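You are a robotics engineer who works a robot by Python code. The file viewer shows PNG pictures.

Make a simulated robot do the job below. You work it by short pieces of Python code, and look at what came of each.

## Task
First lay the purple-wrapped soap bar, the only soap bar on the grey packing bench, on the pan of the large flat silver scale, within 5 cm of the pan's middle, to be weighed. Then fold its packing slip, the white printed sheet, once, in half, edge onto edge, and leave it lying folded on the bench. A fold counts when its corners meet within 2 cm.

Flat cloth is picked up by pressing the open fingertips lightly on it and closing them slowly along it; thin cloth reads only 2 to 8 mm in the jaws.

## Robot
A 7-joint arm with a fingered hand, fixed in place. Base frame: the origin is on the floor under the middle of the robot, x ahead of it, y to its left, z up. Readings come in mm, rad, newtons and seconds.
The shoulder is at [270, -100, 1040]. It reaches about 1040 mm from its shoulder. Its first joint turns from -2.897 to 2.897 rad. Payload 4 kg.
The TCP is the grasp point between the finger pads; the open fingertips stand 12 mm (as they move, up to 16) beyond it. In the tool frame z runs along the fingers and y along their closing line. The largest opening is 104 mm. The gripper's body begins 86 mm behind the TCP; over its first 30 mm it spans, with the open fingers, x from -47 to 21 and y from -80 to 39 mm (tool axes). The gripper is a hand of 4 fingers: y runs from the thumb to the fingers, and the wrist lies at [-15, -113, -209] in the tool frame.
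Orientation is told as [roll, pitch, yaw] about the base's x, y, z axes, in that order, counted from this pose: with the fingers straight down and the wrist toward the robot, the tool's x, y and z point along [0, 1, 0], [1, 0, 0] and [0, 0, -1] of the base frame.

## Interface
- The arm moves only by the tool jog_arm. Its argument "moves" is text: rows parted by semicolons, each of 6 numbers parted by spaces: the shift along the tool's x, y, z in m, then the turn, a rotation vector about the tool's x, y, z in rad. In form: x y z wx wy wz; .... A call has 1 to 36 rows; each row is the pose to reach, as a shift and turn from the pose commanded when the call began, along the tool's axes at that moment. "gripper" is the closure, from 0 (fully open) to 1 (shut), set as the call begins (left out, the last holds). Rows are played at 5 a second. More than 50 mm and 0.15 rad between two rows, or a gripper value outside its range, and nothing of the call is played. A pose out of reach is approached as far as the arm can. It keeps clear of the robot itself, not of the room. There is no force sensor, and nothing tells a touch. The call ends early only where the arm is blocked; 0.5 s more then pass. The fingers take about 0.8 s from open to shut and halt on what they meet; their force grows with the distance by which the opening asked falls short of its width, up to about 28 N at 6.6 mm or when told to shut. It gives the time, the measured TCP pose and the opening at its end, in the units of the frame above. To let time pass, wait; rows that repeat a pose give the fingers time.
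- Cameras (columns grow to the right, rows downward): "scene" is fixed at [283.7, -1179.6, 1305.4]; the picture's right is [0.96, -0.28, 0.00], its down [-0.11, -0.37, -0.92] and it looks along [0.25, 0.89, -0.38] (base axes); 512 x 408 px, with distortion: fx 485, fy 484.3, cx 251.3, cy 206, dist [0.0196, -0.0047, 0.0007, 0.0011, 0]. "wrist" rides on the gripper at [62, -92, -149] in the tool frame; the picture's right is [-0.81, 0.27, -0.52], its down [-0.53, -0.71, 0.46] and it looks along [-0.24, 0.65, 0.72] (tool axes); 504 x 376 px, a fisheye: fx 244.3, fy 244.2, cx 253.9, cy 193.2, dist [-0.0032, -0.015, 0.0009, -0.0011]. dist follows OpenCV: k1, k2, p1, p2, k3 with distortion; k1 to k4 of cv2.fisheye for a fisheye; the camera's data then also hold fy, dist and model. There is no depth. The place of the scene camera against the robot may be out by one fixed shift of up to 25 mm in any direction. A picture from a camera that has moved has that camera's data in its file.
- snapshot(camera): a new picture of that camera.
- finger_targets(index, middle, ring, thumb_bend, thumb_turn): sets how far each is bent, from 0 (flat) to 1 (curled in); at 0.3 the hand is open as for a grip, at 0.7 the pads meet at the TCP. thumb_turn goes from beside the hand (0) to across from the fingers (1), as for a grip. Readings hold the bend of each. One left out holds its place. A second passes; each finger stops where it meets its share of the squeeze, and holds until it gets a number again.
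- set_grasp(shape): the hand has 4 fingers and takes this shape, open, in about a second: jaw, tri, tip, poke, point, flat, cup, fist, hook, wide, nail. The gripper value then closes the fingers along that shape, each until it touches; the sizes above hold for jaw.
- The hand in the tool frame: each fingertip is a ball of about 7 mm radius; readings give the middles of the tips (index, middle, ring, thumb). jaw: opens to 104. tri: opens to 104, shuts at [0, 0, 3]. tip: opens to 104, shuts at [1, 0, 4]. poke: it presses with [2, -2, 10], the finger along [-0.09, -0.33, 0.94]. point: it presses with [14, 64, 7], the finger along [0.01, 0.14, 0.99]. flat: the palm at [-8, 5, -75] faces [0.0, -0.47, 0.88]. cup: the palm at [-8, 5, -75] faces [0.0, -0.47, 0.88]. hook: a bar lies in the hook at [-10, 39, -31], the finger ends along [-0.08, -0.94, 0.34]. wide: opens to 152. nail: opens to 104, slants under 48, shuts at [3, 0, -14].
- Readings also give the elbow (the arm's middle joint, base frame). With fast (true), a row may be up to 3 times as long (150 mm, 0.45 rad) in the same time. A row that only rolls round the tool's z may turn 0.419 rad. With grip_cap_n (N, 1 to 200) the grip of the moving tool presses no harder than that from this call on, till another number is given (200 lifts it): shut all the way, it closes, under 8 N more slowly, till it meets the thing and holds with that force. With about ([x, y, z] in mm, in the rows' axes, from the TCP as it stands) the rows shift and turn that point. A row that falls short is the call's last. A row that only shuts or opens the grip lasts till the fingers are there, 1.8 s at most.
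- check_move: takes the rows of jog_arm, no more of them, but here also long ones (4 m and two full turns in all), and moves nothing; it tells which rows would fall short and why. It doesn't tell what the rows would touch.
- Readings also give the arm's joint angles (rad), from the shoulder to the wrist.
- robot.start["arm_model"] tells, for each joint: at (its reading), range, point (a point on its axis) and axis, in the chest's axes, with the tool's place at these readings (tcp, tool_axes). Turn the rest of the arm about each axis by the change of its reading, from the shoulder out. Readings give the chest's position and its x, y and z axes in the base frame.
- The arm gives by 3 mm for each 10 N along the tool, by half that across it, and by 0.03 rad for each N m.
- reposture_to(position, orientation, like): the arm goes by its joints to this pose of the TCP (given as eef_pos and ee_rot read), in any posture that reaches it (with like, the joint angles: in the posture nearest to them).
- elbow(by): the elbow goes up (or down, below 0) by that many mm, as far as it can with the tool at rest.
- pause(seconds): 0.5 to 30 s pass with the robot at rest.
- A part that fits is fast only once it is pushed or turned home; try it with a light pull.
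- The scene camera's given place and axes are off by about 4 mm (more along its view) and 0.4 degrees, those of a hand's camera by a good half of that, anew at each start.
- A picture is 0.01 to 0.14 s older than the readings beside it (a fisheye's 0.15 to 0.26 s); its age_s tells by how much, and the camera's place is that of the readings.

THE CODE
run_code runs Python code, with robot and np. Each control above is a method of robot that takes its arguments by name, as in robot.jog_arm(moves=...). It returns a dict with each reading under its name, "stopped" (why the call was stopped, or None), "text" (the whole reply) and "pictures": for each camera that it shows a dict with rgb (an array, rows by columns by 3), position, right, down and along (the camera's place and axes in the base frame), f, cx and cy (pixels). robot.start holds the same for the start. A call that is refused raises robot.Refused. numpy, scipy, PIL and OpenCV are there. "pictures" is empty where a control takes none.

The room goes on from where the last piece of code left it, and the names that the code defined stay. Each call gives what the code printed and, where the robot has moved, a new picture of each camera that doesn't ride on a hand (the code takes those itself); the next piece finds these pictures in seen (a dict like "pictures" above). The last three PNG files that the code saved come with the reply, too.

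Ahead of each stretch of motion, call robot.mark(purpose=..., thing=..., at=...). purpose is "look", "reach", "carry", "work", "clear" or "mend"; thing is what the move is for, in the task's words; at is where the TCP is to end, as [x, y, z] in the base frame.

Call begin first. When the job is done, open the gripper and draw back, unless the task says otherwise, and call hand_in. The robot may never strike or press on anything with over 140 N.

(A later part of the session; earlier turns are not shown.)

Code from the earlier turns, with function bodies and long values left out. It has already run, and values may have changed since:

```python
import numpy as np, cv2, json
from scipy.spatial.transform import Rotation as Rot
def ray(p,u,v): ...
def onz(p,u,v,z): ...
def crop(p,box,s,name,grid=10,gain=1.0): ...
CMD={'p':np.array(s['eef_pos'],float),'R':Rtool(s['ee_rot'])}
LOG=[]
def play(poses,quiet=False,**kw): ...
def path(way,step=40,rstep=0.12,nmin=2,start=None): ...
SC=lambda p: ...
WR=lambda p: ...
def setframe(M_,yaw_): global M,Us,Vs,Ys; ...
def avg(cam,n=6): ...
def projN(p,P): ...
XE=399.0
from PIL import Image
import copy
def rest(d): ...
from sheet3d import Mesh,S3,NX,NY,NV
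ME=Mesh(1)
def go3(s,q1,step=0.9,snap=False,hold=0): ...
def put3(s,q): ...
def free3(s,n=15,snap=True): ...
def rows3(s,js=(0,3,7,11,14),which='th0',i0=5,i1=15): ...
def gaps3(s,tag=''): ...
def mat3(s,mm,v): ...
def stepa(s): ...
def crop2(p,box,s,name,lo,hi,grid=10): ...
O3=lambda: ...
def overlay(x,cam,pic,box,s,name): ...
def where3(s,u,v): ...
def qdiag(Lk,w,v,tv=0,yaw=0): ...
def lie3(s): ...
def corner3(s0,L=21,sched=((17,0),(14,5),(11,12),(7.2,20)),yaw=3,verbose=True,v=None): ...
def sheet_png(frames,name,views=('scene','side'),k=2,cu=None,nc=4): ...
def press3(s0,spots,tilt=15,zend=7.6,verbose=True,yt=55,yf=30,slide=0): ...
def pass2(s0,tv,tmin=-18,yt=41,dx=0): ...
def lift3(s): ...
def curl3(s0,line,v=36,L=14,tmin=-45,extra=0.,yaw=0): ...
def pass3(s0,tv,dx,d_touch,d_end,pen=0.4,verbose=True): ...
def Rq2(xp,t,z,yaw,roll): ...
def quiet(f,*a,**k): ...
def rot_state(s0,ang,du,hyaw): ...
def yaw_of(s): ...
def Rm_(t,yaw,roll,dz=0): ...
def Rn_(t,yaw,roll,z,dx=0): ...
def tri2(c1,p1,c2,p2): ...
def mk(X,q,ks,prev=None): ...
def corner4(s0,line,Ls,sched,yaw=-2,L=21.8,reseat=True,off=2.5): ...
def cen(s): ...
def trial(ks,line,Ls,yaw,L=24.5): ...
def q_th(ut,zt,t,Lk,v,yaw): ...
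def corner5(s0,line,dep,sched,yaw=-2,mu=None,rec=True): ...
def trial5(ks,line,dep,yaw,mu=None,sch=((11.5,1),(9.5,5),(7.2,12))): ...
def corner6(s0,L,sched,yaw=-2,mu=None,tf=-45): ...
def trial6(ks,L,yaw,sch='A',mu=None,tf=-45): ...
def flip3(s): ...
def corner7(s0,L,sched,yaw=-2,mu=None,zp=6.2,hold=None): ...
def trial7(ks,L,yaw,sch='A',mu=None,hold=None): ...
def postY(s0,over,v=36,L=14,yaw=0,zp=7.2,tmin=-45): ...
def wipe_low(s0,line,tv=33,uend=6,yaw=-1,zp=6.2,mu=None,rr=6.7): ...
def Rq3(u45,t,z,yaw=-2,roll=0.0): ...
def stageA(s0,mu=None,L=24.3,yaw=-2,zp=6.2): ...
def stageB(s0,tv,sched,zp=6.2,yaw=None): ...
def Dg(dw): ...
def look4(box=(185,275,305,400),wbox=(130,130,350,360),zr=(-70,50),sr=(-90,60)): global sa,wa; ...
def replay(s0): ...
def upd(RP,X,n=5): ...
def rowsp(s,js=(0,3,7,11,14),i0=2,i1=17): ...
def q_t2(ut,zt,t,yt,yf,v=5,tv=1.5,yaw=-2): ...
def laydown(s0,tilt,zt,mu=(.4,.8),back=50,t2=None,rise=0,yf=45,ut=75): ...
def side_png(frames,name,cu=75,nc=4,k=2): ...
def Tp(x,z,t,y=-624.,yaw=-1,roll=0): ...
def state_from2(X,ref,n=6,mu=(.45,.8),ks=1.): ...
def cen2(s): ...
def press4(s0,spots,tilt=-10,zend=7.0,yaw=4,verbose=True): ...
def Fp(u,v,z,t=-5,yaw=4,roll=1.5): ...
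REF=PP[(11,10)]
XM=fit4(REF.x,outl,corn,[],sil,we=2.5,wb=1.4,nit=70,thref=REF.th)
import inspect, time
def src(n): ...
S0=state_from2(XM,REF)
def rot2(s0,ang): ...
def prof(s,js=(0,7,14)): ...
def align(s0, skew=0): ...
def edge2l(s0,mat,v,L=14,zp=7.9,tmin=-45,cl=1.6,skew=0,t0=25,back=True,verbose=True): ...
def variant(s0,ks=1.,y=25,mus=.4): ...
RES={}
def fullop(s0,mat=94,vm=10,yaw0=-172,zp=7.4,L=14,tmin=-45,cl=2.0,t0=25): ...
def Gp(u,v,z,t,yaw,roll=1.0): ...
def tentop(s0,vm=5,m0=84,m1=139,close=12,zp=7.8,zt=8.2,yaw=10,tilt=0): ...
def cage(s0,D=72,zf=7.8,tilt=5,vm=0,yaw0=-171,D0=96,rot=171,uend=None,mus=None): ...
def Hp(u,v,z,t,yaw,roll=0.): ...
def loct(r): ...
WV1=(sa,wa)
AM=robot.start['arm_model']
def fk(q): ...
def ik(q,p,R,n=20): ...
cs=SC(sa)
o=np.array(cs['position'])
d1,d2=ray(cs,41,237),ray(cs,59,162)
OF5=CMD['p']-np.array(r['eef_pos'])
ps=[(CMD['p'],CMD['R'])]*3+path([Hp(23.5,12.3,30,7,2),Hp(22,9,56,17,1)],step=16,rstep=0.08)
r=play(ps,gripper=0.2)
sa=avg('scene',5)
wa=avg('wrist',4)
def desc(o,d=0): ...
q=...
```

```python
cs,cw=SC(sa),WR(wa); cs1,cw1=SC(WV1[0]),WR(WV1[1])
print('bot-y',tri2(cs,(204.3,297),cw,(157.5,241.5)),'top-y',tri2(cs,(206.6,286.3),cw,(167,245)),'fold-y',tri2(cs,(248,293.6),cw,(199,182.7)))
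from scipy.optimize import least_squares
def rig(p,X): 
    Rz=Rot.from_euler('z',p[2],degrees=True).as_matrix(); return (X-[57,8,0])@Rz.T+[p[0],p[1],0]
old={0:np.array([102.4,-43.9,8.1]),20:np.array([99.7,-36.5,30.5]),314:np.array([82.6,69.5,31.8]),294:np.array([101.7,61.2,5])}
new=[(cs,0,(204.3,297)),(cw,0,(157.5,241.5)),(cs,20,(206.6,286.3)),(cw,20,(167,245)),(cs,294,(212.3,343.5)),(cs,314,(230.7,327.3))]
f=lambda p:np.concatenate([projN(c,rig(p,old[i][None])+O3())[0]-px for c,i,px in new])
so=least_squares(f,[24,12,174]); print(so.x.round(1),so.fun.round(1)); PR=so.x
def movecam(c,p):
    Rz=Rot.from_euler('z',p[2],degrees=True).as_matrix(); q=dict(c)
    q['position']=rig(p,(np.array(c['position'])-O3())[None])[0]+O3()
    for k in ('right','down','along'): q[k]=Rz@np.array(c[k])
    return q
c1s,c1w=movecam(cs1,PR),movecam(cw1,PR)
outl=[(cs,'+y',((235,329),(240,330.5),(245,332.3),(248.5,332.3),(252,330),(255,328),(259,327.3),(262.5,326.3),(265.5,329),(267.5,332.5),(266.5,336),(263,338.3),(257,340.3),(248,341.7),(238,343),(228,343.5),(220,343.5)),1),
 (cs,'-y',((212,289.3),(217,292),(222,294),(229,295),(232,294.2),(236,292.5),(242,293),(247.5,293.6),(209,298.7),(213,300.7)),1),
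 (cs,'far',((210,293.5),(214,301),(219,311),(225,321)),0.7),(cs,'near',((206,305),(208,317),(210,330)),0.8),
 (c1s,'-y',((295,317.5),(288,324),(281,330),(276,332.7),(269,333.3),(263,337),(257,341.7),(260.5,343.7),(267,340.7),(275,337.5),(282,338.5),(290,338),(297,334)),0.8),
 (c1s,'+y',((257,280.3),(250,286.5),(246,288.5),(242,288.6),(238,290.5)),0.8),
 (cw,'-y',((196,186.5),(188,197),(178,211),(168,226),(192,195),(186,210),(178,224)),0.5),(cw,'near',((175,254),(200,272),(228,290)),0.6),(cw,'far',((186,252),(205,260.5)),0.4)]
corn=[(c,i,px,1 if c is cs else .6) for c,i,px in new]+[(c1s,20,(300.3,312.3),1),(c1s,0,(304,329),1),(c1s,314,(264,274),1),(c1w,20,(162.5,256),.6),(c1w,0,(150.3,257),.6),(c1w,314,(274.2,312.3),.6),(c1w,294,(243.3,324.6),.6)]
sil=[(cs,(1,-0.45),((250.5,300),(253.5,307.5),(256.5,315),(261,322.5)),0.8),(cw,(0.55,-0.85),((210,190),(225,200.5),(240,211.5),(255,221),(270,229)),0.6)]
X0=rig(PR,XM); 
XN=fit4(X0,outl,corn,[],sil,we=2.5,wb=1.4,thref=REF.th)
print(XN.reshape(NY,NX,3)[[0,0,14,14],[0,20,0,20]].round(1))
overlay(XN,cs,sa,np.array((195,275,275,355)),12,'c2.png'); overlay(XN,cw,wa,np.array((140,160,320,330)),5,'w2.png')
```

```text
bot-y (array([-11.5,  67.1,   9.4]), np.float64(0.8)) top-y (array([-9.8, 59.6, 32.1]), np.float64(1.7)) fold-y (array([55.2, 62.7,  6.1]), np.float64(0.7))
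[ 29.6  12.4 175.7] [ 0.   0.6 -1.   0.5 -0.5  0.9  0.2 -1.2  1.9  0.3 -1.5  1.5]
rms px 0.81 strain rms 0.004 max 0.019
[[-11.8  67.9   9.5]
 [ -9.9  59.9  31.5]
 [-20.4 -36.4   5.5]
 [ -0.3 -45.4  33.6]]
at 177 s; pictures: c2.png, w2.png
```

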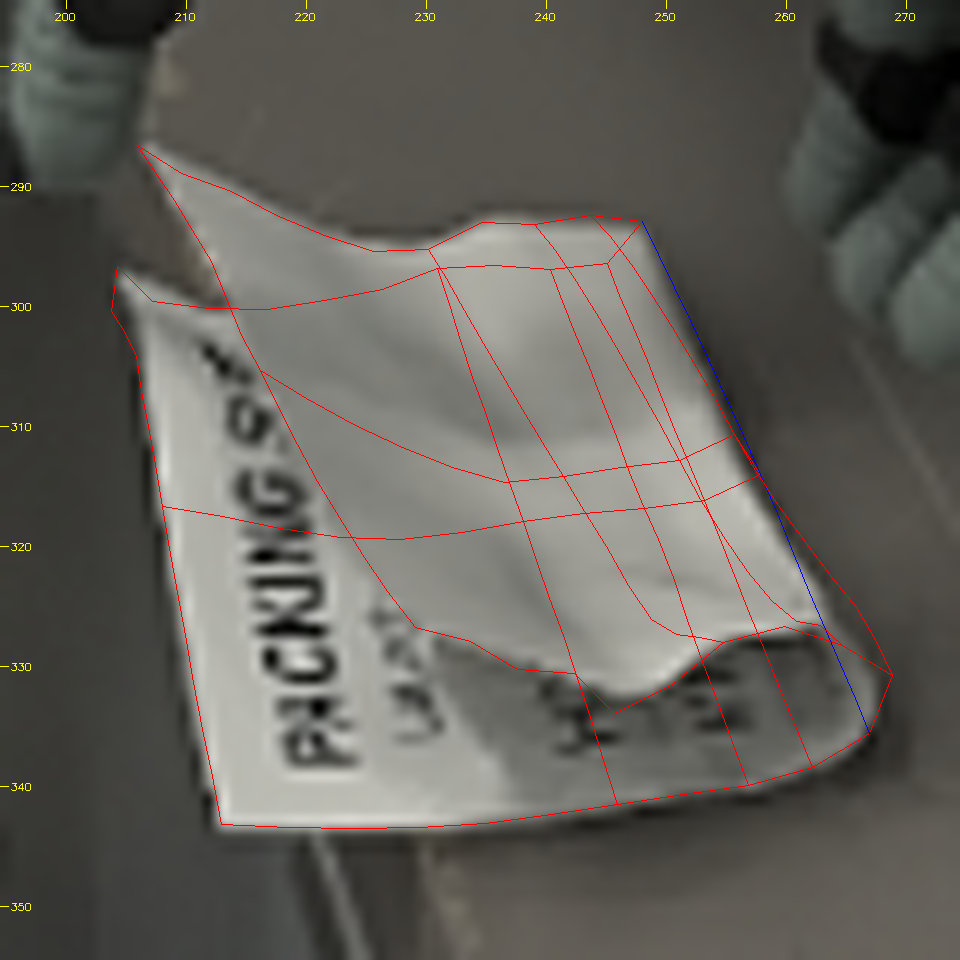

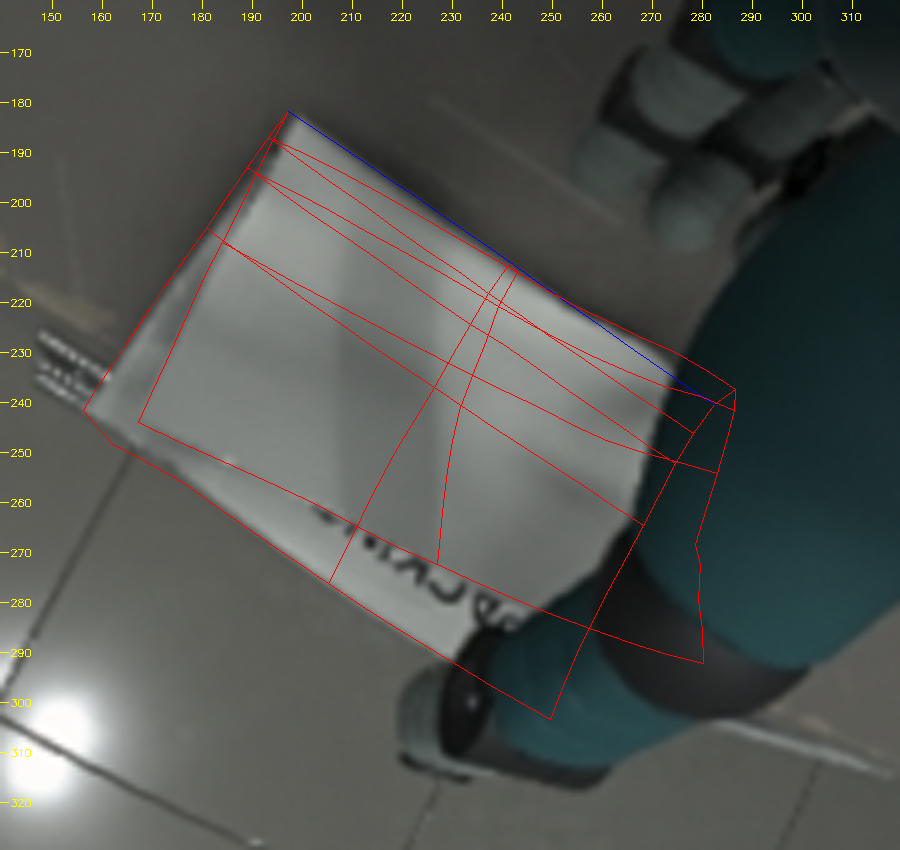

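```python
def mkstate(X,ref,n=6):
    s=copy.deepcopy(ref); s.frames=[]; s.ks=1.; tf=ME.ang(X,ref.th); s.x=X.copy(); s.th=tf.copy(); s.th0=np.clip(ref.th0+tf-ref.th,tf-s.y,tf+s.y); s.v*=0; s.caps=np.zeros((0,7)); s.mut,s.muf=.45,.8; s.ue=-1000
    for k in range(n):
        s.settle(8,plastic=False); s.th0=np.clip(s.th0+0.5*(tf-s.th),tf-s.y,tf+s.y)
    s.settle(15); s.ue=0; print('dev',np.abs(s.x-X).max(0).round(1)); gaps3(s,'state'); return s
S1=mkstate(XN,S0); rows3(S1,i0=1,i1=19); prof(S1)
print('COM',S1.x.mean(0).round(1),[ (m,mat3(S1,m,15).round(1).tolist()) for m in (81,89,96,104,111,118,126)])
def op5(s0,u0,v,zp=7.7,L=14,tmin=-45,cl=2.0,t0=25,mus=.4,mut=.45,dx=0,back=30,verbose=True):
    s=copy.deepcopy(s0); s.frames=[]; s.mus=mus; s.mut=mut
    d=2*L*np.cos(np.radians(tmin))-6.6-cl; xp=d+6.3*np.radians(22-tmin)
    Q=lambda t,z:[xp+6.3*np.radians(t-22),v,z,t,L,L,0,0]
    put3(s,[u0+dx,v,45,t0,L,L,0,0]); go3(s,[u0+dx,v,22,t0,L,L,0,0],step=1.5); go3(s,[u0,v,zp,t0,L,L,0,0],step=0.7,hold=2,snap=True); print('F',s.F.round(2)); gaps3(s,'pinned')
    go3(s,Q(t0,zp),step=0.7,hold=2,snap=True); gaps3(s,'out'); print('  edge material',[round(float(np.interp(0,s.grid()[j,20:11:-1,0],np.arange(20,11,-1)*7.4))) for j in (0,7,14)])
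    for t in np.linspace(t0,tmin,7)[1:]: go3(s,Q(t,zp))
    s.settle(3); s.snap()
    for t in np.linspace(tmin,t0,7)[1:]: go3(s,Q(t,zp),step=1.3)
    s.snap(); gaps3(s,'rocked'); q=s.q.copy(); q[0]+=back; go3(s,q,snap=True); gaps3(s,'slid'); q[2]=40; go3(s,q,step=1.3); s.ue=-1000; free3(s,20); gaps3(s,'end'); prof(s); return s
t0=time.time()
for mus in (.4,.7):
    B=op5(S1,35,-3,mus=mus)
side_png([(x,c,0) for x,c,u in B.frames],'m.png',cu=20,nc=3); print(time.time()-t0)
```

```text
dev [0.9 1.  1.6]
state gap -y 24.6 +y 36.8 [[-3.0, 8.0, -23.0], [-19.0, 8.0, -30.0]] h 35
   m       7   15   22   30   37   44   52   59   67   74   81   89   96  104  111  118  126  133  141
 v -52    37    6   11    3   12  -22   -9   12   53  110   16  -13   35  -30  -20   -3   -6    8  -11  sum(52..96) 203
 v -30    13   10   15    4    1   -6   -6    6   41   95   52   -5    1  -13  -19   -7   -6   -3   -2  sum(52..96) 183
 v  +0    -2    2    8    9    5   -4   -4    4   20   96   80  -23    2   -4  -21   -5   -4   -3   -2  sum(52..96) 174
 v +30    -2   -1    1    4    3    0    0    3   14   71  107  -19   -2   -3  -12  -18   -3   -1    2  sum(52..96) 173
 v +52     2    4    2    5    0    0    0    9   19   42   72   12   25   22  -12  -63   32  -21   13  sum(52..96) 178
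 j 0 top slopes(81..148) [3, 16, -18, 12, 32, 35, 41, 33, 44]  bottom(74..0) [-51, 2, 14, 5, -17, -5, -2, 9, 15, 52]
 j 7 top slopes(81..148) [-16, 8, 6, 9, 31, 36, 39, 42, 44]  bottom(74..0) [-20, 0, 4, 0, -4, 1, 10, 18, 20, 18]
 j14 top slopes(81..148) [39, 27, 2, -19, -7, 56, 24, 45, 32]  bottom(74..0) [-27, -8, 0, 0, 0, 0, 5, 7, 10, 12]
COM [20.3 12.   9.8] [(81, [53.3, -3.0, 9.8]), (89, [46.1, -3.6, 7.6]), (96, [39.2, -4.1, 8.8]), (104, [31.3, -4.7, 10.4]), (111, [24.5, -5.2, 11.9]), (118, [17.9, -5.7, 14.2]), (126, [11.7, -6.1, 19.1])]
F [0.54 0.58 0.13 1.3  0.07 0.21 0.   0.  ]
pinned gap -y 15.0 +y 21.6 [[2.0, 10.0, -11.0], [-16.0, 10.0, -11.0]] h 22
out gap -y 13.8 +y 15.7 [[6.0, 8.0, -10.0], [-9.0, 8.0, -10.0]] h 21
  edge material [114, 119, 126]
rocked gap -y 16.3 +y 17.7 [[7.0, 8.0, -12.0], [-1.0, 8.0, -16.0]] h 14
slid gap -y 12.2 +y 20.9 [[-5.0, 8.0, -8.0], [-18.0, 7.0, -8.0]] h 12
end gap -y 14.6 +y 20.5 [[-1.0, 8.0, -12.0], [-14.0, 8.0, -13.0]] h 17
 j 0 top slopes(81..148) [-4, 10, -24, 5, 18, 11, 14, 4, 14]  bottom(74..0) [-33, 14, 23, 13, -11, 0, -20, -11, -7, 28]
 j 7 top slopes(81..148) [-24, -1, 0, 6, 29, -3, 7, 11, 13]  bottom(74..0) [-11, 11, 16, 12, 9, 16, -21, -9, -5, -7]
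 j14 top slopes(81..148) [33, 21, -4, -24, -11, 19, -7, 12, 0]  bottom(74..0) [-11, 0, 9, 11, 14, 19, -24, -18, -11, -9]
F [0.54 0.58 0.13 1.3  0.07 0.21 0.   0.  ]
pinned gap -y 15.1 +y 21.7 [[2.0, 10.0, -11.0], [-16.0, 10.0, -11.0]] h 22
out gap -y 12.8 +y 17.1 [[4.0, 8.0, -9.0], [-11.0, 8.0, -10.0]] h 21
  edge material [114, 119, 126]
rocked gap -y 17.0 +y 18.9 [[7.0, 8.0, -13.0], [-2.0, 8.0, -17.0]] h 12
slid gap -y 8.5 +y 11.0 [[4.0, 7.0, 0.0], [-8.0, 7.0, -2.0]] h 12
end gap -y 12.7 +y 15.8 [[3.0, 7.0, -10.0], [-8.0, 7.0, -12.0]] h 16
 j 0 top slopes(81..148) [4, 15, -20, 7, 18, 5, 6, -4, 6]  bottom(74..0) [-49, 4, 18, 11, -9, 4, -19, -10, -6, 30]
 j 7 top slopes(81..148) [-19, 3, 2, 8, 30, -1, -2, 3, 5]  bottom(74..0) [-17, 8, 14, 12, 10, 18, -21, -8, -5, -7]
 j14 top slopes(81..148) [30, 21, -4, -23, -10, 25, -7, 6, -8]  bottom(74..0) [-8, 3, 13, 14, 17, 20, -24, -19, -13, -11]
20.0237078666687
at 177 s; pictures: m.png
```

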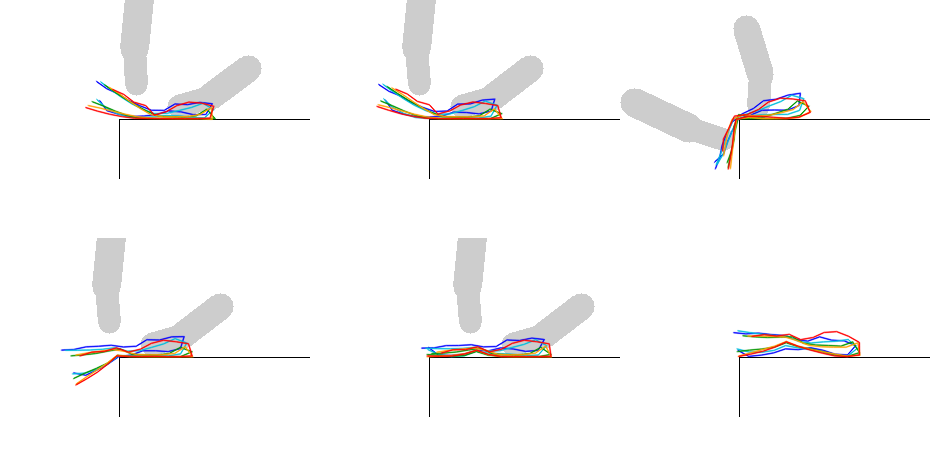

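```python
def uclear(t,zp,L,cl,rt=6.6):
    # pin u at which the thumb keeps cl from the edge (face or corner)
    zt=zp+2*L*np.sin(np.radians(t)); R=rt+cl
    ut=-R if zt<=0 else -np.sqrt(max(R*R-zt*zt,0))
    return ut+2*L*np.cos(np.radians(t))
def op6(s0,u0,v,zp=7.7,L=14,tmin=-45,cl=2.0,t0=25,mus=.4,mut=.45,back=30,iron=None,ks=1.,yaw=0):
    s=copy.deepcopy(s0); s.frames=[]; s.mus=mus; s.mut=mut; s.ks=ks; out=[]
    def g(tag): G=s.grid(); d=G[[0,14],0]-G[[0,14],-1]; out.append('%s %s'%(tag,d.round(0).astype(int).tolist()))
    d=2*L*np.cos(np.radians(tmin))-6.6-cl; xp=d+6.3*np.radians(22-tmin)
    Q=lambda t,z:[xp+6.3*np.radians(t-22),v,z,t,L,L,0,yaw]
    put3(s,[u0,v,45,t0,L,L,0,0]); go3(s,[u0,v,22,t0,L,L,0,0],step=1.5); go3(s,[u0,v,zp,t0,L,L,0,0],step=0.7,hold=2,snap=True)
    go3(s,Q(t0,zp),step=0.8,hold=2,snap=True); g('out'); out.append(str([round(float(np.interp(0,s.grid()[j,20:11:-1,0],np.arange(20,11,-1)*7.4))) for j in (0,7,14)]))
    for t in np.linspace(t0,tmin,7)[1:]: go3(s,Q(t,zp))
    s.settle(3); s.snap()
    if iron is None:
        for t in np.linspace(tmin,t0,7)[1:]: go3(s,Q(t,zp),step=1.3)
    else:
        for t in np.linspace(tmin,iron,5)[1:]: go3(s,[uclear(t,zp,L,cl+1),v,zp,t,L,L,0,yaw])
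        u=s.q[0]; s.snap(); go3(s,[u+6.3*np.radians(t0-iron),v,zp,t0,L,L,0,yaw],step=1.2)
    s.snap(); q=s.q.copy(); q[0]=Q(t0,zp)[0]+back; go3(s,q,snap=True); q[2]=40; go3(s,q,step=1.3); s.ue=-1000; free3(s,20); g('end')
    G=s.grid(); out.append('gaps %s h %.0f'%(np.linalg.norm(G[[0,14],0]-G[[0,14],-1],axis=1).round(1),s.x[:,2].max())); s.txt=' '.join(out); return s
from multiprocessing import get_context
def _run(kw): 
    s=op6(S1,**kw); return s.txt,s.x,s.th0,s.th
t0=time.time()
for kw in [dict(u0=43,v=-3,mus=.7),dict(u0=43,v=-3,mus=.7,iron=-10),dict(u0=47,v=-3,mus=.7,iron=-10),dict(u0=43,v=-3,mus=.4,iron=-10),dict(u0=43,v=-3,mus=.4)]:
    s=op6(S1,**kw); print(kw,s.txt,flush=True); RES[str(kw)]=s
print(time.time()-t0)
```

```text
{'u0': 43, 'v': -3, 'mus': 0.7} out [[4, 8, -14], [-10, 8, -12]] [106, 110, 116] end [[3, 7, -13], [-7, 7, -14]] gaps [15.3 16.9] h 19
{'u0': 43, 'v': -3, 'mus': 0.7, 'iron': -10} out [[4, 8, -14], [-10, 8, -12]] [106, 110, 116] end [[3, 7, -13], [-7, 6, -13]] gaps [14.5 16.1] h 19
{'u0': 47, 'v': -3, 'mus': 0.7, 'iron': -10} out [[3, 8, -16], [-9, 7, -12]] [102, 107, 112] end [[3, 6, -16], [-6, 6, -16]] gaps [17.7 18.2] h 22
{'u0': 43, 'v': -3, 'mus': 0.4, 'iron': -10} out [[5, 8, -13], [-8, 8, -11]] [106, 110, 116] end [[3, 6, -17], [-7, 6, -18]] gaps [18.  20.2] h 23
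{'u0': 43, 'v': -3, 'mus': 0.4} out [[5, 8, -13], [-8, 8, -11]] [106, 110, 116] end [[3, 6, -17], [-7, 6, -18]] gaps [18.5 20.6] h 23
52.835410594940186
at 177 s; pictures: none, as the robot has not moved
```

```python
k=str(dict(u0=43,v=-3,mus=.7)); s=RES[k]; prof(s)
k2=str(dict(u0=43,v=-3,mus=.7,iron=-10)); prof(RES[k2])
side_png([(x,c,0) for x,c,u in s.frames]+[(x,c,0) for x,c,u in RES[k2].frames[2:5]],'m.png',cu=20,nc=3,k=2.6)
```

```text
j 0 top slopes(81..148) [8, 21, -13, 7, 7, 7, 12, 3, 13]  bottom(74..0) [-51, 3, 18, 11, -12, -13, -14, -4, 2, 39]
 j 7 top slopes(81..148) [-11, 10, 11, 21, -4, 4, 9, 12, 14]  bottom(74..0) [-14, 9, 15, 13, 13, -23, -10, 1, 4, 2]
 j14 top slopes(81..148) [23, 24, 1, -17, -4, 14, -8, 13, 1]  bottom(74..0) [-3, 6, 16, 18, 19, -24, -15, -11, -6, -3]
 j 0 top slopes(81..148) [8, 21, -13, 7, 5, 6, 11, 2, 12]  bottom(74..0) [-50, 3, 18, 11, -12, -13, -14, -4, 2, 39]
 j 7 top slopes(81..148) [-11, 10, 11, 21, -3, 2, 7, 10, 12]  bottom(74..0) [-14, 9, 15, 13, 13, -23, -10, 1, 4, 2]
 j14 top slopes(81..148) [23, 24, 1, -16, -4, 13, -9, 12, 0]  bottom(74..0) [-3, 6, 16, 18, 20, -24, -16, -11, -6, -3]
Traceback (most recent call last):
  File "code227", line 4, in <module>
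    side_png([(x,c,0) for x,c,u in s.frames]+[(x,c,0) for x,c,u in RES[k2].frames[2:5]],'m.png',cu=20,nc=3,k=2.6)
    ~~~~~~~~^^^^^^^^^^^^^^^^^^^^^^^^^^^^^^^^^^^^^^^^^^^^^^^^^^^^^^^^^^^^^^^^^^^^^^^^^^^^^^^^^^^^^^^^^^^^^^^^^^^^^
  File "code191", line 14, in side_png
    cols=[render3(f,'side',k,cu=cu) for f in frames]
          ~~~~~~~^^^^^^^^^^^^^^^^^^
TypeError: 'float' object cannot be interpreted as an integer
at 177 s; pictures: none, as the robot has not moved
```

```python
side_png([(x,c,0) for x,c,u in s.frames]+[(x,c,0) for x,c,u in RES[k2].frames[2:5]],'m.png',cu=20,nc=3,k=2)
m_=ME
def th0tab(s,js=(0,2,5,7,9,12,14),i0=11,i1=19):
    a=np.degrees(s.th0); print('   m ',' '.join('%4d'%round(i*7.4) for i in range(i0,i1+1)))
    for j in js:
        row=[]
        for i in range(i0,i1+1):
            k=(m_.kind==0)&(np.abs(m_.hm[:,0]-i*7.4)<1)&(np.abs(m_.hm[:,1]-(j*7.5-52.5))<4.5); row.append(a[k].mean())
        print(' j%2d '%j,' '.join('%4d'%round(q) for q in row))
th0tab(S1); th0tab(s); th0tab(S0)
```

```text
m    81   89   96  104  111  118  126  133  141
 j 0   -11    8  -28   30   19    4    6   -2   10
 j 2   -34    7   -6   18   20    8    6    2    5
 j 5   -67   14    5   12   22    6    6    3    1
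 j 7   -83   29    4    8   19    7    6    4    2
 j 9   -98   29    1    2    9   19    3    1   -1
 j12   -81   18  -13  -20    6   26   -5    2   -6
 j14   -65    6  -25  -31    6   53  -29   10  -14
   m    81   89   96  104  111  118  126  133  141
 j 0   -11    8  -28   26    9    4    6   -2   10
 j 2   -34    7   -6   18    0    8    6    2    5
 j 5   -62   14    5   12  -26    6    6    3    1
 j 7   -49   29    4    8  -46    7    6    4    2
 j 9   -62   29    1    2  -32    6    3    1   -1
 j12   -89   18  -13  -20    1   -8   -5    2   -6
 j14   -85    6  -25  -31    6    2  -29   10  -14
   m    81   89   96  104  111  118  126  133  141
 j 0   -25    6  -23   34   15    7    3   -1    6
 j 2   -37    5   -5   19   17    7    4    2    4
 j 5   -64   12    3   10   18    4    4    2    0
 j 7   -80   25    1    5   15    5    5    4    2
 j 9   -97   21   -1    1    5   17    4    1    0
 j12   -86    9   -2   -6    6   14   10    4   -2
 j14   -98   20   -4  -15    5   17   11    8   -5
at 177 s; pictures: m.png
```

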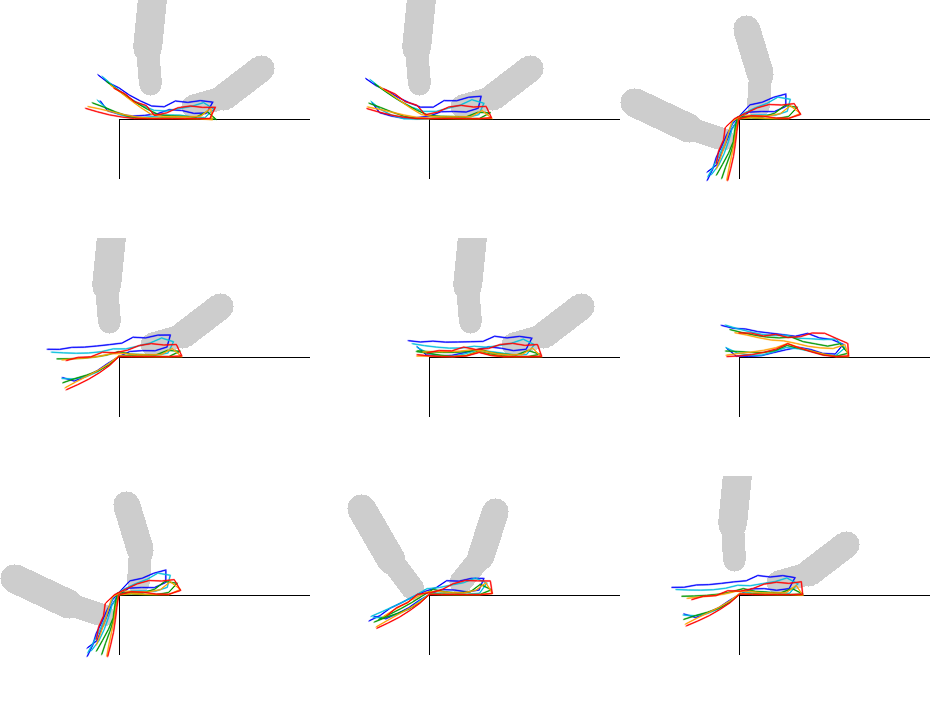

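```python
def op7(s0,mat=93,v=-3,zp=7.7,L=14,tmin=-45,cl=2.0,t0=20,mus=.7,mut=.45,back=30,pull=0,zi=-7,ks=1.,cl2=None):
    s=copy.deepcopy(s0); s.frames=[]; s.mus=mus; s.mut=mut; s.ks=ks; out=[]
    def g(tag): G=s.grid(); d=G[[0,14],0]-G[[0,14],-1]; out.append('%s %s'%(tag,d.round(0).astype(int).tolist()))
    u0=mat3(s,mat,7-v)[0]
    d=2*L*np.cos(np.radians(tmin))-6.6-cl; xp=d+6.3*np.radians(22-tmin)
    Q=lambda t,z:[xp+6.3*np.radians(t-22),v,z,t,L,L,0,0]
    put3(s,[u0,v,45,t0,L,L,0,0]); go3(s,[u0,v,22,t0,L,L,0,0],step=2); go3(s,[u0,v,zp,t0,L,L,0,0],step=0.8,hold=2,snap=True)
    go3(s,Q(t0,zp),step=1.0,hold=2,snap=True); out.append('u0 %.0f '%u0+str([round(float(np.interp(0,s.grid()[j,20:11:-1,0],np.arange(20,11,-1)*7.4))) for j in (0,7,14)]))
    for t in np.linspace(t0,tmin,7)[1:]: go3(s,Q(t,zp))
    s.settle(3); s.snap()
    if pull:
        z0=zp+2*L*np.sin(np.radians(tmin)); c2=cl if cl2 is None else cl2
        for a in np.linspace(0,1,6)[1:]:
            up=d+pull*a; zt=z0+(zi-z0)*a; dx_=up+6.6+cl+(c2-cl)*a; dz=zt-zp; L2=np.hypot(dx_,dz)/2; t=np.degrees(np.arctan2(dz,dx_)); go3(s,[up,v,zp,t,L2,L2,0,0],step=0.7)
        s.snap(); q=s.q.copy(); q[0]+=6.3*np.radians(15-q[3]); q[3]=15; go3(s,q,step=1.3)
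    else:
        for t in np.linspace(tmin,t0,7)[1:]: go3(s,Q(t,zp),step=1.4)
    s.snap(); q=s.q.copy(); q[0]=Q(t0,zp)[0]+back; go3(s,q,step=1.1,snap=True); q[2]=35; go3(s,q,step=1.5); s.ue=-1000; free3(s,20); g('end')
    G=s.grid(); out.append('gaps %s h %.0f'%(np.linalg.norm(G[[0,14],0]-G[[0,14],-1],axis=1).round(1),s.x[:,2].max())); s.txt=' '.join(out); return s
t0=time.time()
for kw in [dict(mat=96),dict(mat=96,cl=1.0),dict(mat=98,L=12,cl=1.5),dict(mat=96,pull=12),dict(mat=93,pull=16),dict(mat=96,pull=20)]:
    s=op7(S1,**kw); print(kw,s.txt,flush=True); RES[str(kw)]=s
print(time.time()-t0)
```

```text
{'mat': 96} u0 39 [109, 114, 120] end [[-1, 8, 1], [-15, 7, -4]] gaps [ 7.8 16.8] h 14
{'mat': 96, 'cl': 1.0} u0 39 [110, 115, 122] end [[-1, 8, 2], [-15, 7, -3]] gaps [ 8.  17.2] h 14
{'mat': 98, 'L': 12, 'cl': 1.5} u0 37 [109, 114, 119] end [[1, 8, 1], [-13, 8, -3]] gaps [ 8.3 15.2] h 14
{'mat': 96, 'pull': 12} u0 39 [109, 114, 120] end [[-1, 9, 0], [-16, 9, -4]] gaps [ 8.8 18.5] h 14
{'mat': 93, 'pull': 16} u0 42 [109, 112, 116] end [[0, 9, 0], [-16, 9, -2]] gaps [ 9.4 18.7] h 15
{'mat': 96, 'pull': 20} u0 39 [109, 114, 120] end [[-1, 9, 2], [-16, 9, -3]] gaps [ 9.5 18.8] h 13
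41.52786135673523
at 177 s; pictures: none, as the robot has not moved
```

```python
import os,pickle
def par(fn,jobs):
    # two forked workers
    pids=[]
    for w in range(2):
        pid=os.fork()
        if pid==0:
            try:
                res=[]
                for i in range(w,len(jobs),2):
                    try: res.append((i,fn(jobs[i])))
                    except Exception as e: res.append((i,repr(e)))
                pickle.dump(res,open('par%d.pk'%w,'wb'))
            finally: os._exit(0)
        pids.append(pid)
    for p in pids: os.waitpid(p,0)
    out=dict(pickle.load(open('par0.pk','rb'))+pickle.load(open('par1.pk','rb'))); return [out[i] for i in range(len(jobs))]
jobs=[dict(mat=m,t0=t,v=v,pull=p) for m,t,v,p in [(96,25,-3,0),(96,25,-3,14),(93,25,-3,14),(96,20,-18,0),(96,25,-18,0),(96,25,-18,14),(93,25,-18,14),(96,30,-18,14),(96,30,-3,14),(93,20,-18,14)]]
t0=time.time()
for j,o in zip(jobs,par(lambda kw:op7(S1,**kw).txt,jobs)): print(j,o)
print(time.time()-t0)
```

```text
{'mat': 96, 't0': 25, 'v': -3, 'pull': 0} u0 39 [110, 115, 120] end [[2, 7, 0], [-9, 7, -4]] gaps [ 7.3 11.5] h 15
{'mat': 96, 't0': 25, 'v': -3, 'pull': 14} u0 39 [110, 115, 120] end [[3, 6, -4], [-7, 6, -6]] gaps [ 8.  11.4] h 14
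{'mat': 93, 't0': 25, 'v': -3, 'pull': 14} u0 42 [108, 112, 116] end [[5, 12, -25], [-15, 16, -25]] gaps [27.9 32.8] h 31
{'mat': 96, 't0': 20, 'v': -18, 'pull': 0} u0 40 [109, 114, 118] end [[4, 10, 0], [-14, 10, 0]] gaps [10.7 16.8] h 13
{'mat': 96, 't0': 25, 'v': -18, 'pull': 0} u0 40 [110, 115, 119] end [[3, 6, -2], [-8, 6, -3]] gaps [ 7.3 10.6] h 13
{'mat': 96, 't0': 25, 'v': -18, 'pull': 14} u0 40 [110, 115, 119] end [[3, 6, -2], [-8, 6, -2]] gaps [ 7. 10.] h 12
{'mat': 93, 't0': 25, 'v': -18, 'pull': 14} u0 43 [107, 111, 116] end [[2, 3, 0], [-4, 3, 0]] gaps [3.8 4.9] h 13
{'mat': 96, 't0': 30, 'v': -18, 'pull': 14} u0 40 [110, 115, 120] end [[3, 5, -3], [-5, 5, -2]] gaps [6.5 7.3] h 12
{'mat': 96, 't0': 30, 'v': -3, 'pull': 14} u0 39 [111, 115, 121] end [[3, 6, -10], [-5, 6, -10]] gaps [11.8 12.4] h 15
{'mat': 93, 't0': 20, 'v': -18, 'pull': 14} u0 43 [106, 111, 116] end [[3, 10, 1], [-15, 10, 0]] gaps [10.8 18. ] h 12
38.35746169090271
at 177 s; pictures: none, as the robot has not moved
```

```python
S0r=copy.deepcopy(S0); S0r.x=rig(PR,S0.x); S0r.frames=[]
base=dict(mat=95.5,t0=27,v=-17)
jobs=[(n,{**base,**k}) for n,k in [('S1',{}),('S1',dict(mus=.4)),('S1',dict(ks=.25)),('S1',dict(mat=98)),('S1',dict(mat=93)),('S1',dict(cl=4)),('S1',dict(zp=7.0)),('S1',dict(zp=7.0,mus=.4)),('S0r',{}),('S0r',dict(mus=.4)),('S1',dict(zp=8.6)),('S1',dict(v=-10))]]
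t0=time.time()
for j,o in zip(jobs,par(lambda a:op7(globals()[a[0]],**a[1]).txt,jobs)): print(j,o)
print(time.time()-t0)
```

```text
('S1', {'mat': 95.5, 't0': 27, 'v': -17}) u0 40 [109, 114, 118] end [[3, 6, -4], [-6, 5, -4]] gaps [7.5 9.4] h 13
('S1', {'mat': 95.5, 't0': 27, 'v': -17, 'mus': 0.4}) u0 40 [109, 114, 118] end [[3, 5, -3], [-6, 5, -3]] gaps [6.7 8.6] h 13
('S1', {'mat': 95.5, 't0': 27, 'v': -17, 'ks': 0.25}) u0 40 [108, 114, 120] end [[2, 6, -7], [-7, 6, -7]] gaps [ 9.3 11.1] h 14
('S1', {'mat': 98, 't0': 27, 'v': -17}) u0 38 [111, 116, 122] end [[3, 6, -5], [-6, 5, -4]] gaps [7.7 8.9] h 13
('S1', {'mat': 93, 't0': 27, 'v': -17}) u0 43 [108, 112, 116] end [[3, 5, 0], [-7, 5, -1]] gaps [5.6 8.2] h 12
('S1', {'mat': 95.5, 't0': 27, 'v': -17, 'cl': 4}) u0 40 [107, 112, 116] end [[3, 6, -3], [-7, 6, -3]] gaps [7.6 9.6] h 12
('S1', {'mat': 95.5, 't0': 27, 'v': -17, 'zp': 7.0}) u0 40 [109, 114, 118] end [[3, 5, -3], [-5, 5, -3]] gaps [6.6 7.8] h 12
('S1', {'mat': 95.5, 't0': 27, 'v': -17, 'zp': 7.0, 'mus': 0.4}) u0 40 [109, 113, 118] end [[3, 5, -2], [-5, 4, -1]] gaps [6.  6.8] h 13
('S0r', {'mat': 95.5, 't0': 27, 'v': -17}) u0 44 [107, 113, 119] end [[1, 3, -8], [-3, 3, -8]] gaps [9.2 9.1] h 14
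('S0r', {'mat': 95.5, 't0': 27, 'v': -17, 'mus': 0.4}) u0 44 [107, 113, 119] end [[1, 3, -8], [-3, 3, -7]] gaps [8.8 8.3] h 14
('S1', {'mat': 95.5, 't0': 27, 'v': -17, 'zp': 8.6}) u0 40 [113, 116, 118] end [[4, 10, 1], [-14, 10, -1]] gaps [10.9 17.5] h 14
('S1', {'mat': 95.5, 't0': 27, 'v': -10}) u0 40 [109, 114, 119] end [[2, 6, -6], [-6, 6, -6]] gaps [ 8.4 10.6] h 14
45.437320709228516
at 177 s; pictures: none, as the robot has not moved
```

```python
OF5=CMD['p']-np.array(r['eef_pos']); print(OF5)
FP5=np.array([-2.5,14.,4.1])
robot.mark(purpose='reach',thing='packing slip',at=(Gp(41,-17,7,27,0,2)[0]-OF5).round().tolist())
ps=path([Gp(41,-17,38,27,0,2)],step=6,rstep=0.03); print(len(ps))
r=play(ps,gripper=0.88)
print(loct(r),r['fingertips'],r['elbow'])
sa=avg('scene',5); wa=avg('wrist',4); crop(sa,(185,270,285,370),9,'c2.png',grid=10,gain=1.15); crop2(wa,(130,140,350,350),4,'w2.png',10,200)
```

```text
[ 2.40036728 -0.94468046 -1.6076581 ]
7
{'t': 178.5, 'eef_pos': [429.6, -644.7, 937.1], 'ee_rot': [0.037, 0.47, 0.02], 'width': 14.0, 'bend': [0.67, 0.66, 0.65, 0.64, 1.0], 'stopped': None}
 tips [[438.4, -638.0, 929.7], [439.2, -654.9, 927.8], [442.2, -671.9, 929.7], [415.9, -645.1, 941.3]] 
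 q [1.751, 0.658, 0.644, 1.656, -0.251, 0.913, -1.066] cmd [ 431.8 -646.   936.5]
[[39.4, -7.9, 39.7], [40.2, -24.7, 37.8], [43.2, -41.8, 39.7], [16.9, -14.9, 51.3]] [[6.4, 11.3, 2.8], [-10.5, 12.6, 3.6], [-27.5, 14.1, 0.1], [-0.2, -14.1, 2.4]] [242.5, -384.1, 1357.4]
at 178 s; pictures: scene, c2.png, w2.png
```

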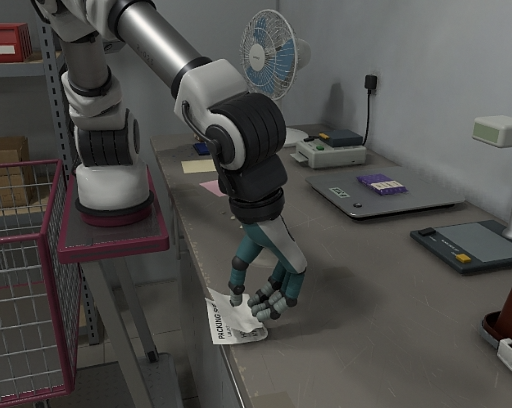

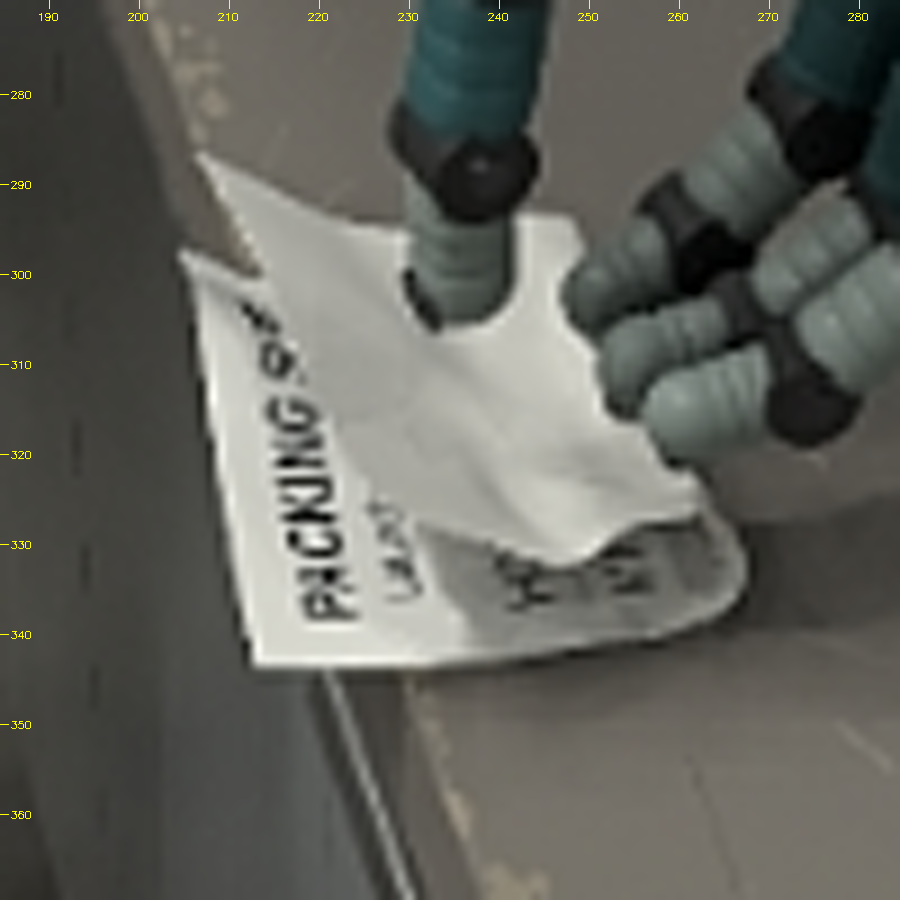

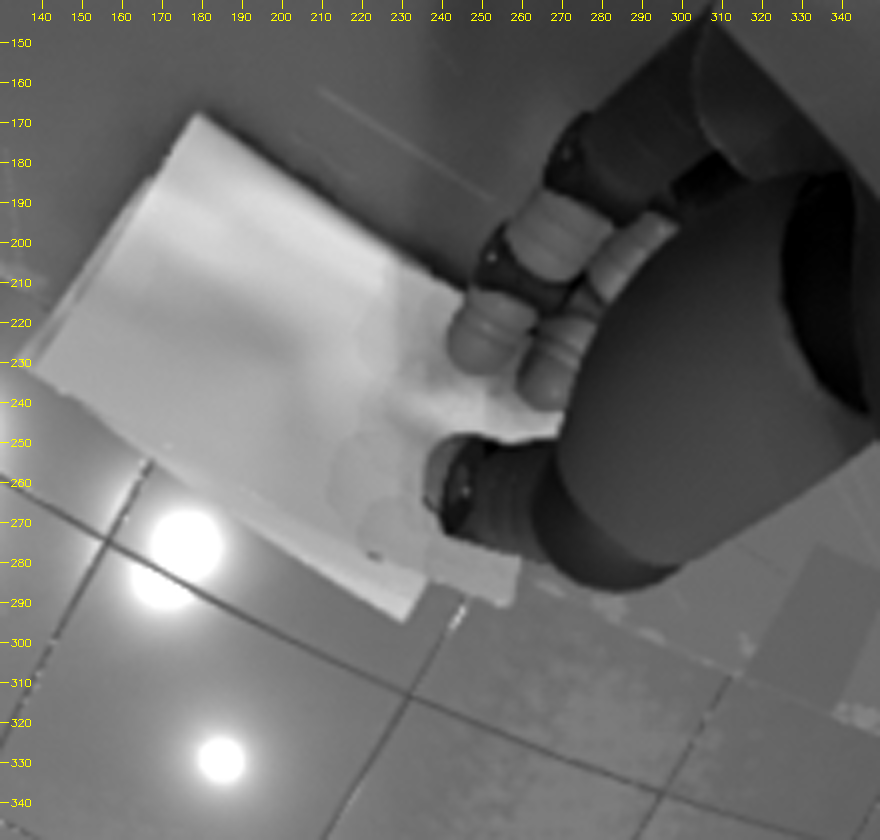

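```python
q=robot.snapshot(camera='scene'); print(q.get('fingertips'),q.get('eef_pos'),q.get('ee_rot'))
ft=np.array(q.get('fingertips') or r['fingertips']); FP5=(ft[0]+ft[1])/2; print(FP5)
OF5=CMD['p']-np.array(r['eef_pos'])
WV3=(sa,wa); cs,cw=SC(sa),WR(wa)
print('bot+y',tri2(cs,(212.3,343.5),cw,(230.3,295)),'top+y',tri2(cs,(230.7,327.3),cw,(257.3,291)))
r=play(path([Gp(41,-17,22,27,-1,0.3),Gp(41,-17,7.6,27,-1,0)],step=7))
print(loct(r),r['fingertips'],(np.array(r['eef_pos'])-CMD['p']+OF5).round(1))
sa=avg('scene',5); wa=avg('wrist',4); crop(sa,(185,270,285,370),9,'c2.png',grid=10,gain=1.15); crop2(wa,(120,130,340,340),4,'w2.png',10,200)
```

```text
None None None
[-2.05 11.95  3.2 ]
bot+y (array([-20.8, -37.3,   5.7]), np.float64(1.3)) top+y (array([ -0.5, -46.8,  33.8]), np.float64(3.9))
{'t': 180.0, 'eef_pos': [433.0, -644.7, 905.0], 'ee_rot': [0.001, 0.473, -0.021], 'width': 12.7, 'bend': [0.66, 0.65, 0.65, 0.66, 1.0], 'stopped': None}
 tips [[442.4, -639.1, 895.4], [443.0, -655.8, 895.5], [444.9, -672.5, 898.5], [419.4, -644.7, 908.8]] 
 q [1.724, 0.679, 0.606, 1.703, -0.281, 0.81, -1.03] cmd [ 433.  -646.2  905.3]
[[43.4, -8.9, 5.4], [44.0, -25.7, 5.5], [45.9, -42.3, 8.5], [20.4, -14.6, 18.8]] [[5.8, 12.6, 4.3], [-10.9, 13.4, 3.8], [-27.5, 14.1, 0.1], [-0.3, -13.8, 2.8]] [ 2.2  0.2 -0.9]
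at 180 s; pictures: scene, c2.png, w2.png
```

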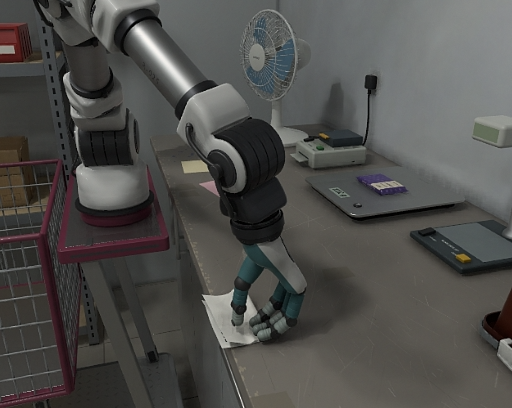

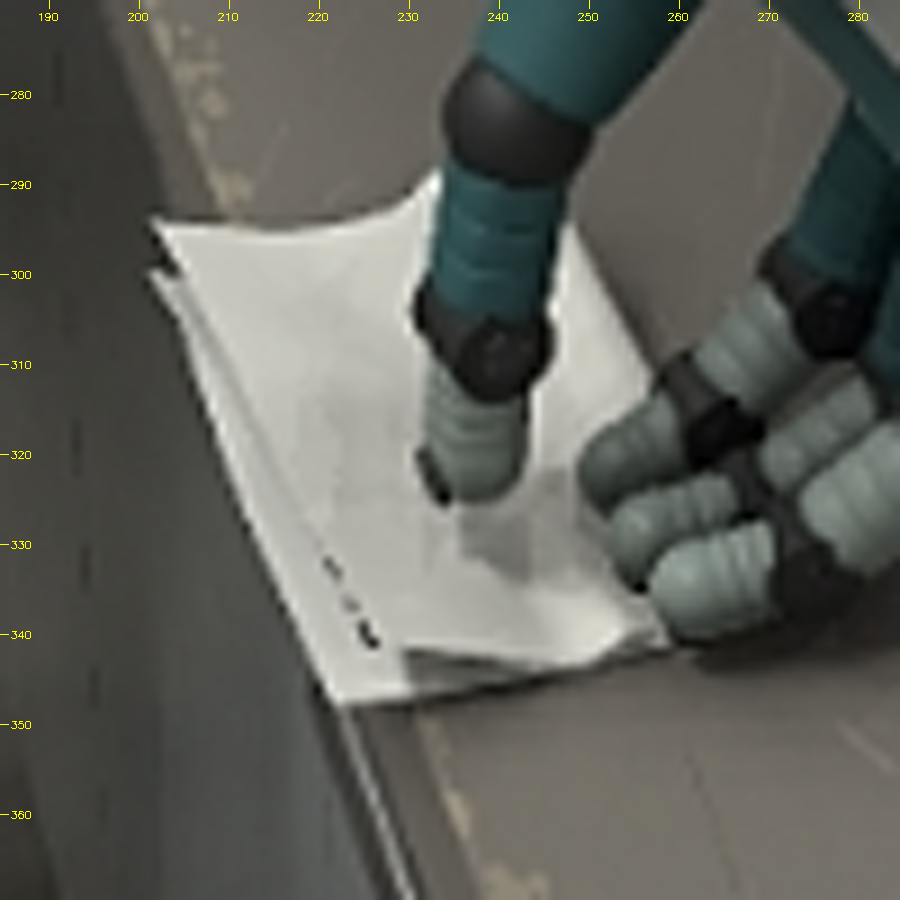

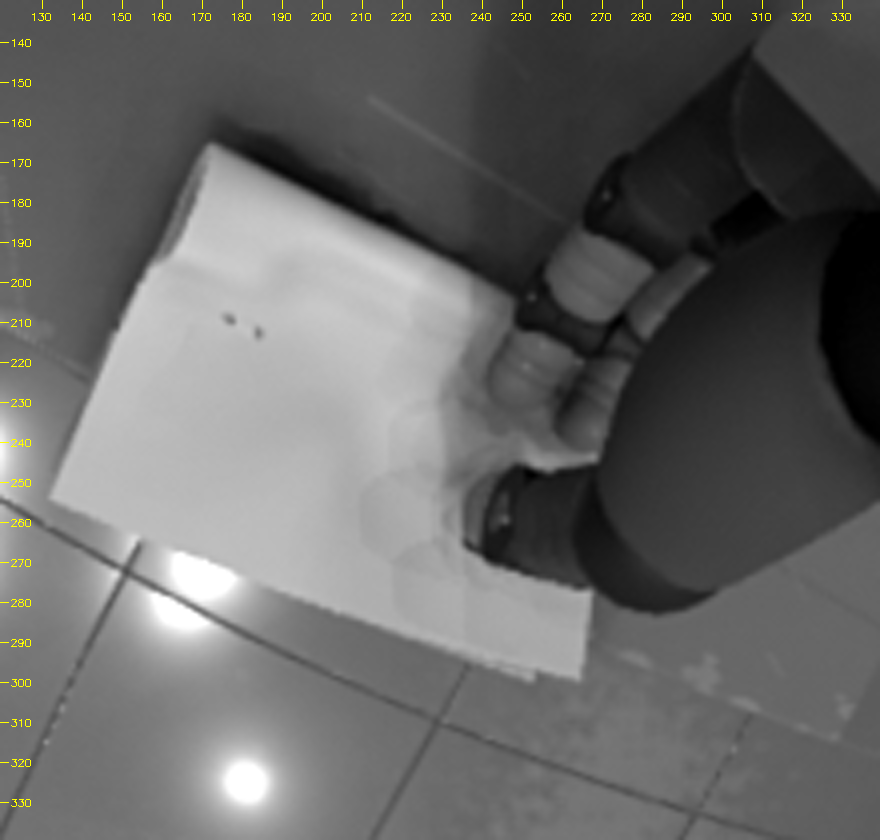

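```python
WV4=(sa,wa); cs,cw=SC(sa),WR(wa)
pb=tri2(cs,(222.3,348),cw,(253,299.7)); pt=tri2(cs,(229,341.5),cw,(264.7,299.3)); ft_=tri2(cs,(201.3,293.4),cw,(131.7,254)); print('bot near',pb,'top near',pt,'top far',ft_)
for z in (2,6,10): print('bot far',(onz(cs,201,299.7,890+z)-O3()).round(1))
for z in (10,15,20): print('fold far',(onz(cw,172,165,890+z)-O3()).round(1),'fold mid',(onz(cw,245,202.5,890+z-8)-O3()).round(1))
print('fold near',(onz(cs,259,341.3,891)-O3()).round(1))
crop(sa,(195,280,275,360),12,'c2.png',grid=5,gain=1.2); crop2(wa,(125,155,275,310),6,'w2.png',90,190)
```

```text
bot near (array([-10.4, -46.3,   3.2]), np.float64(0.3)) top near (array([ -3.3, -49.9,  14.6]), np.float64(2.6)) top far (array([-17.6,  56.1,  23.6]), np.float64(0.6))
bot far [-16.2  72.5   2. ]
bot far [-17.2  66.6   6. ]
bot far [-18.1  60.6  10. ]
fold far [51.  63.5 10. ] fold mid [57.4 -0.7  2. ]
fold far [50.1 63.  15. ] fold mid [56.4  0.6  7. ]
fold far [49.3 62.5 20. ] fold mid [55.4  1.8 12. ]
fold near [ 40.1 -44.1   1. ]
at 180 s; pictures: c2.png, w2.png
```

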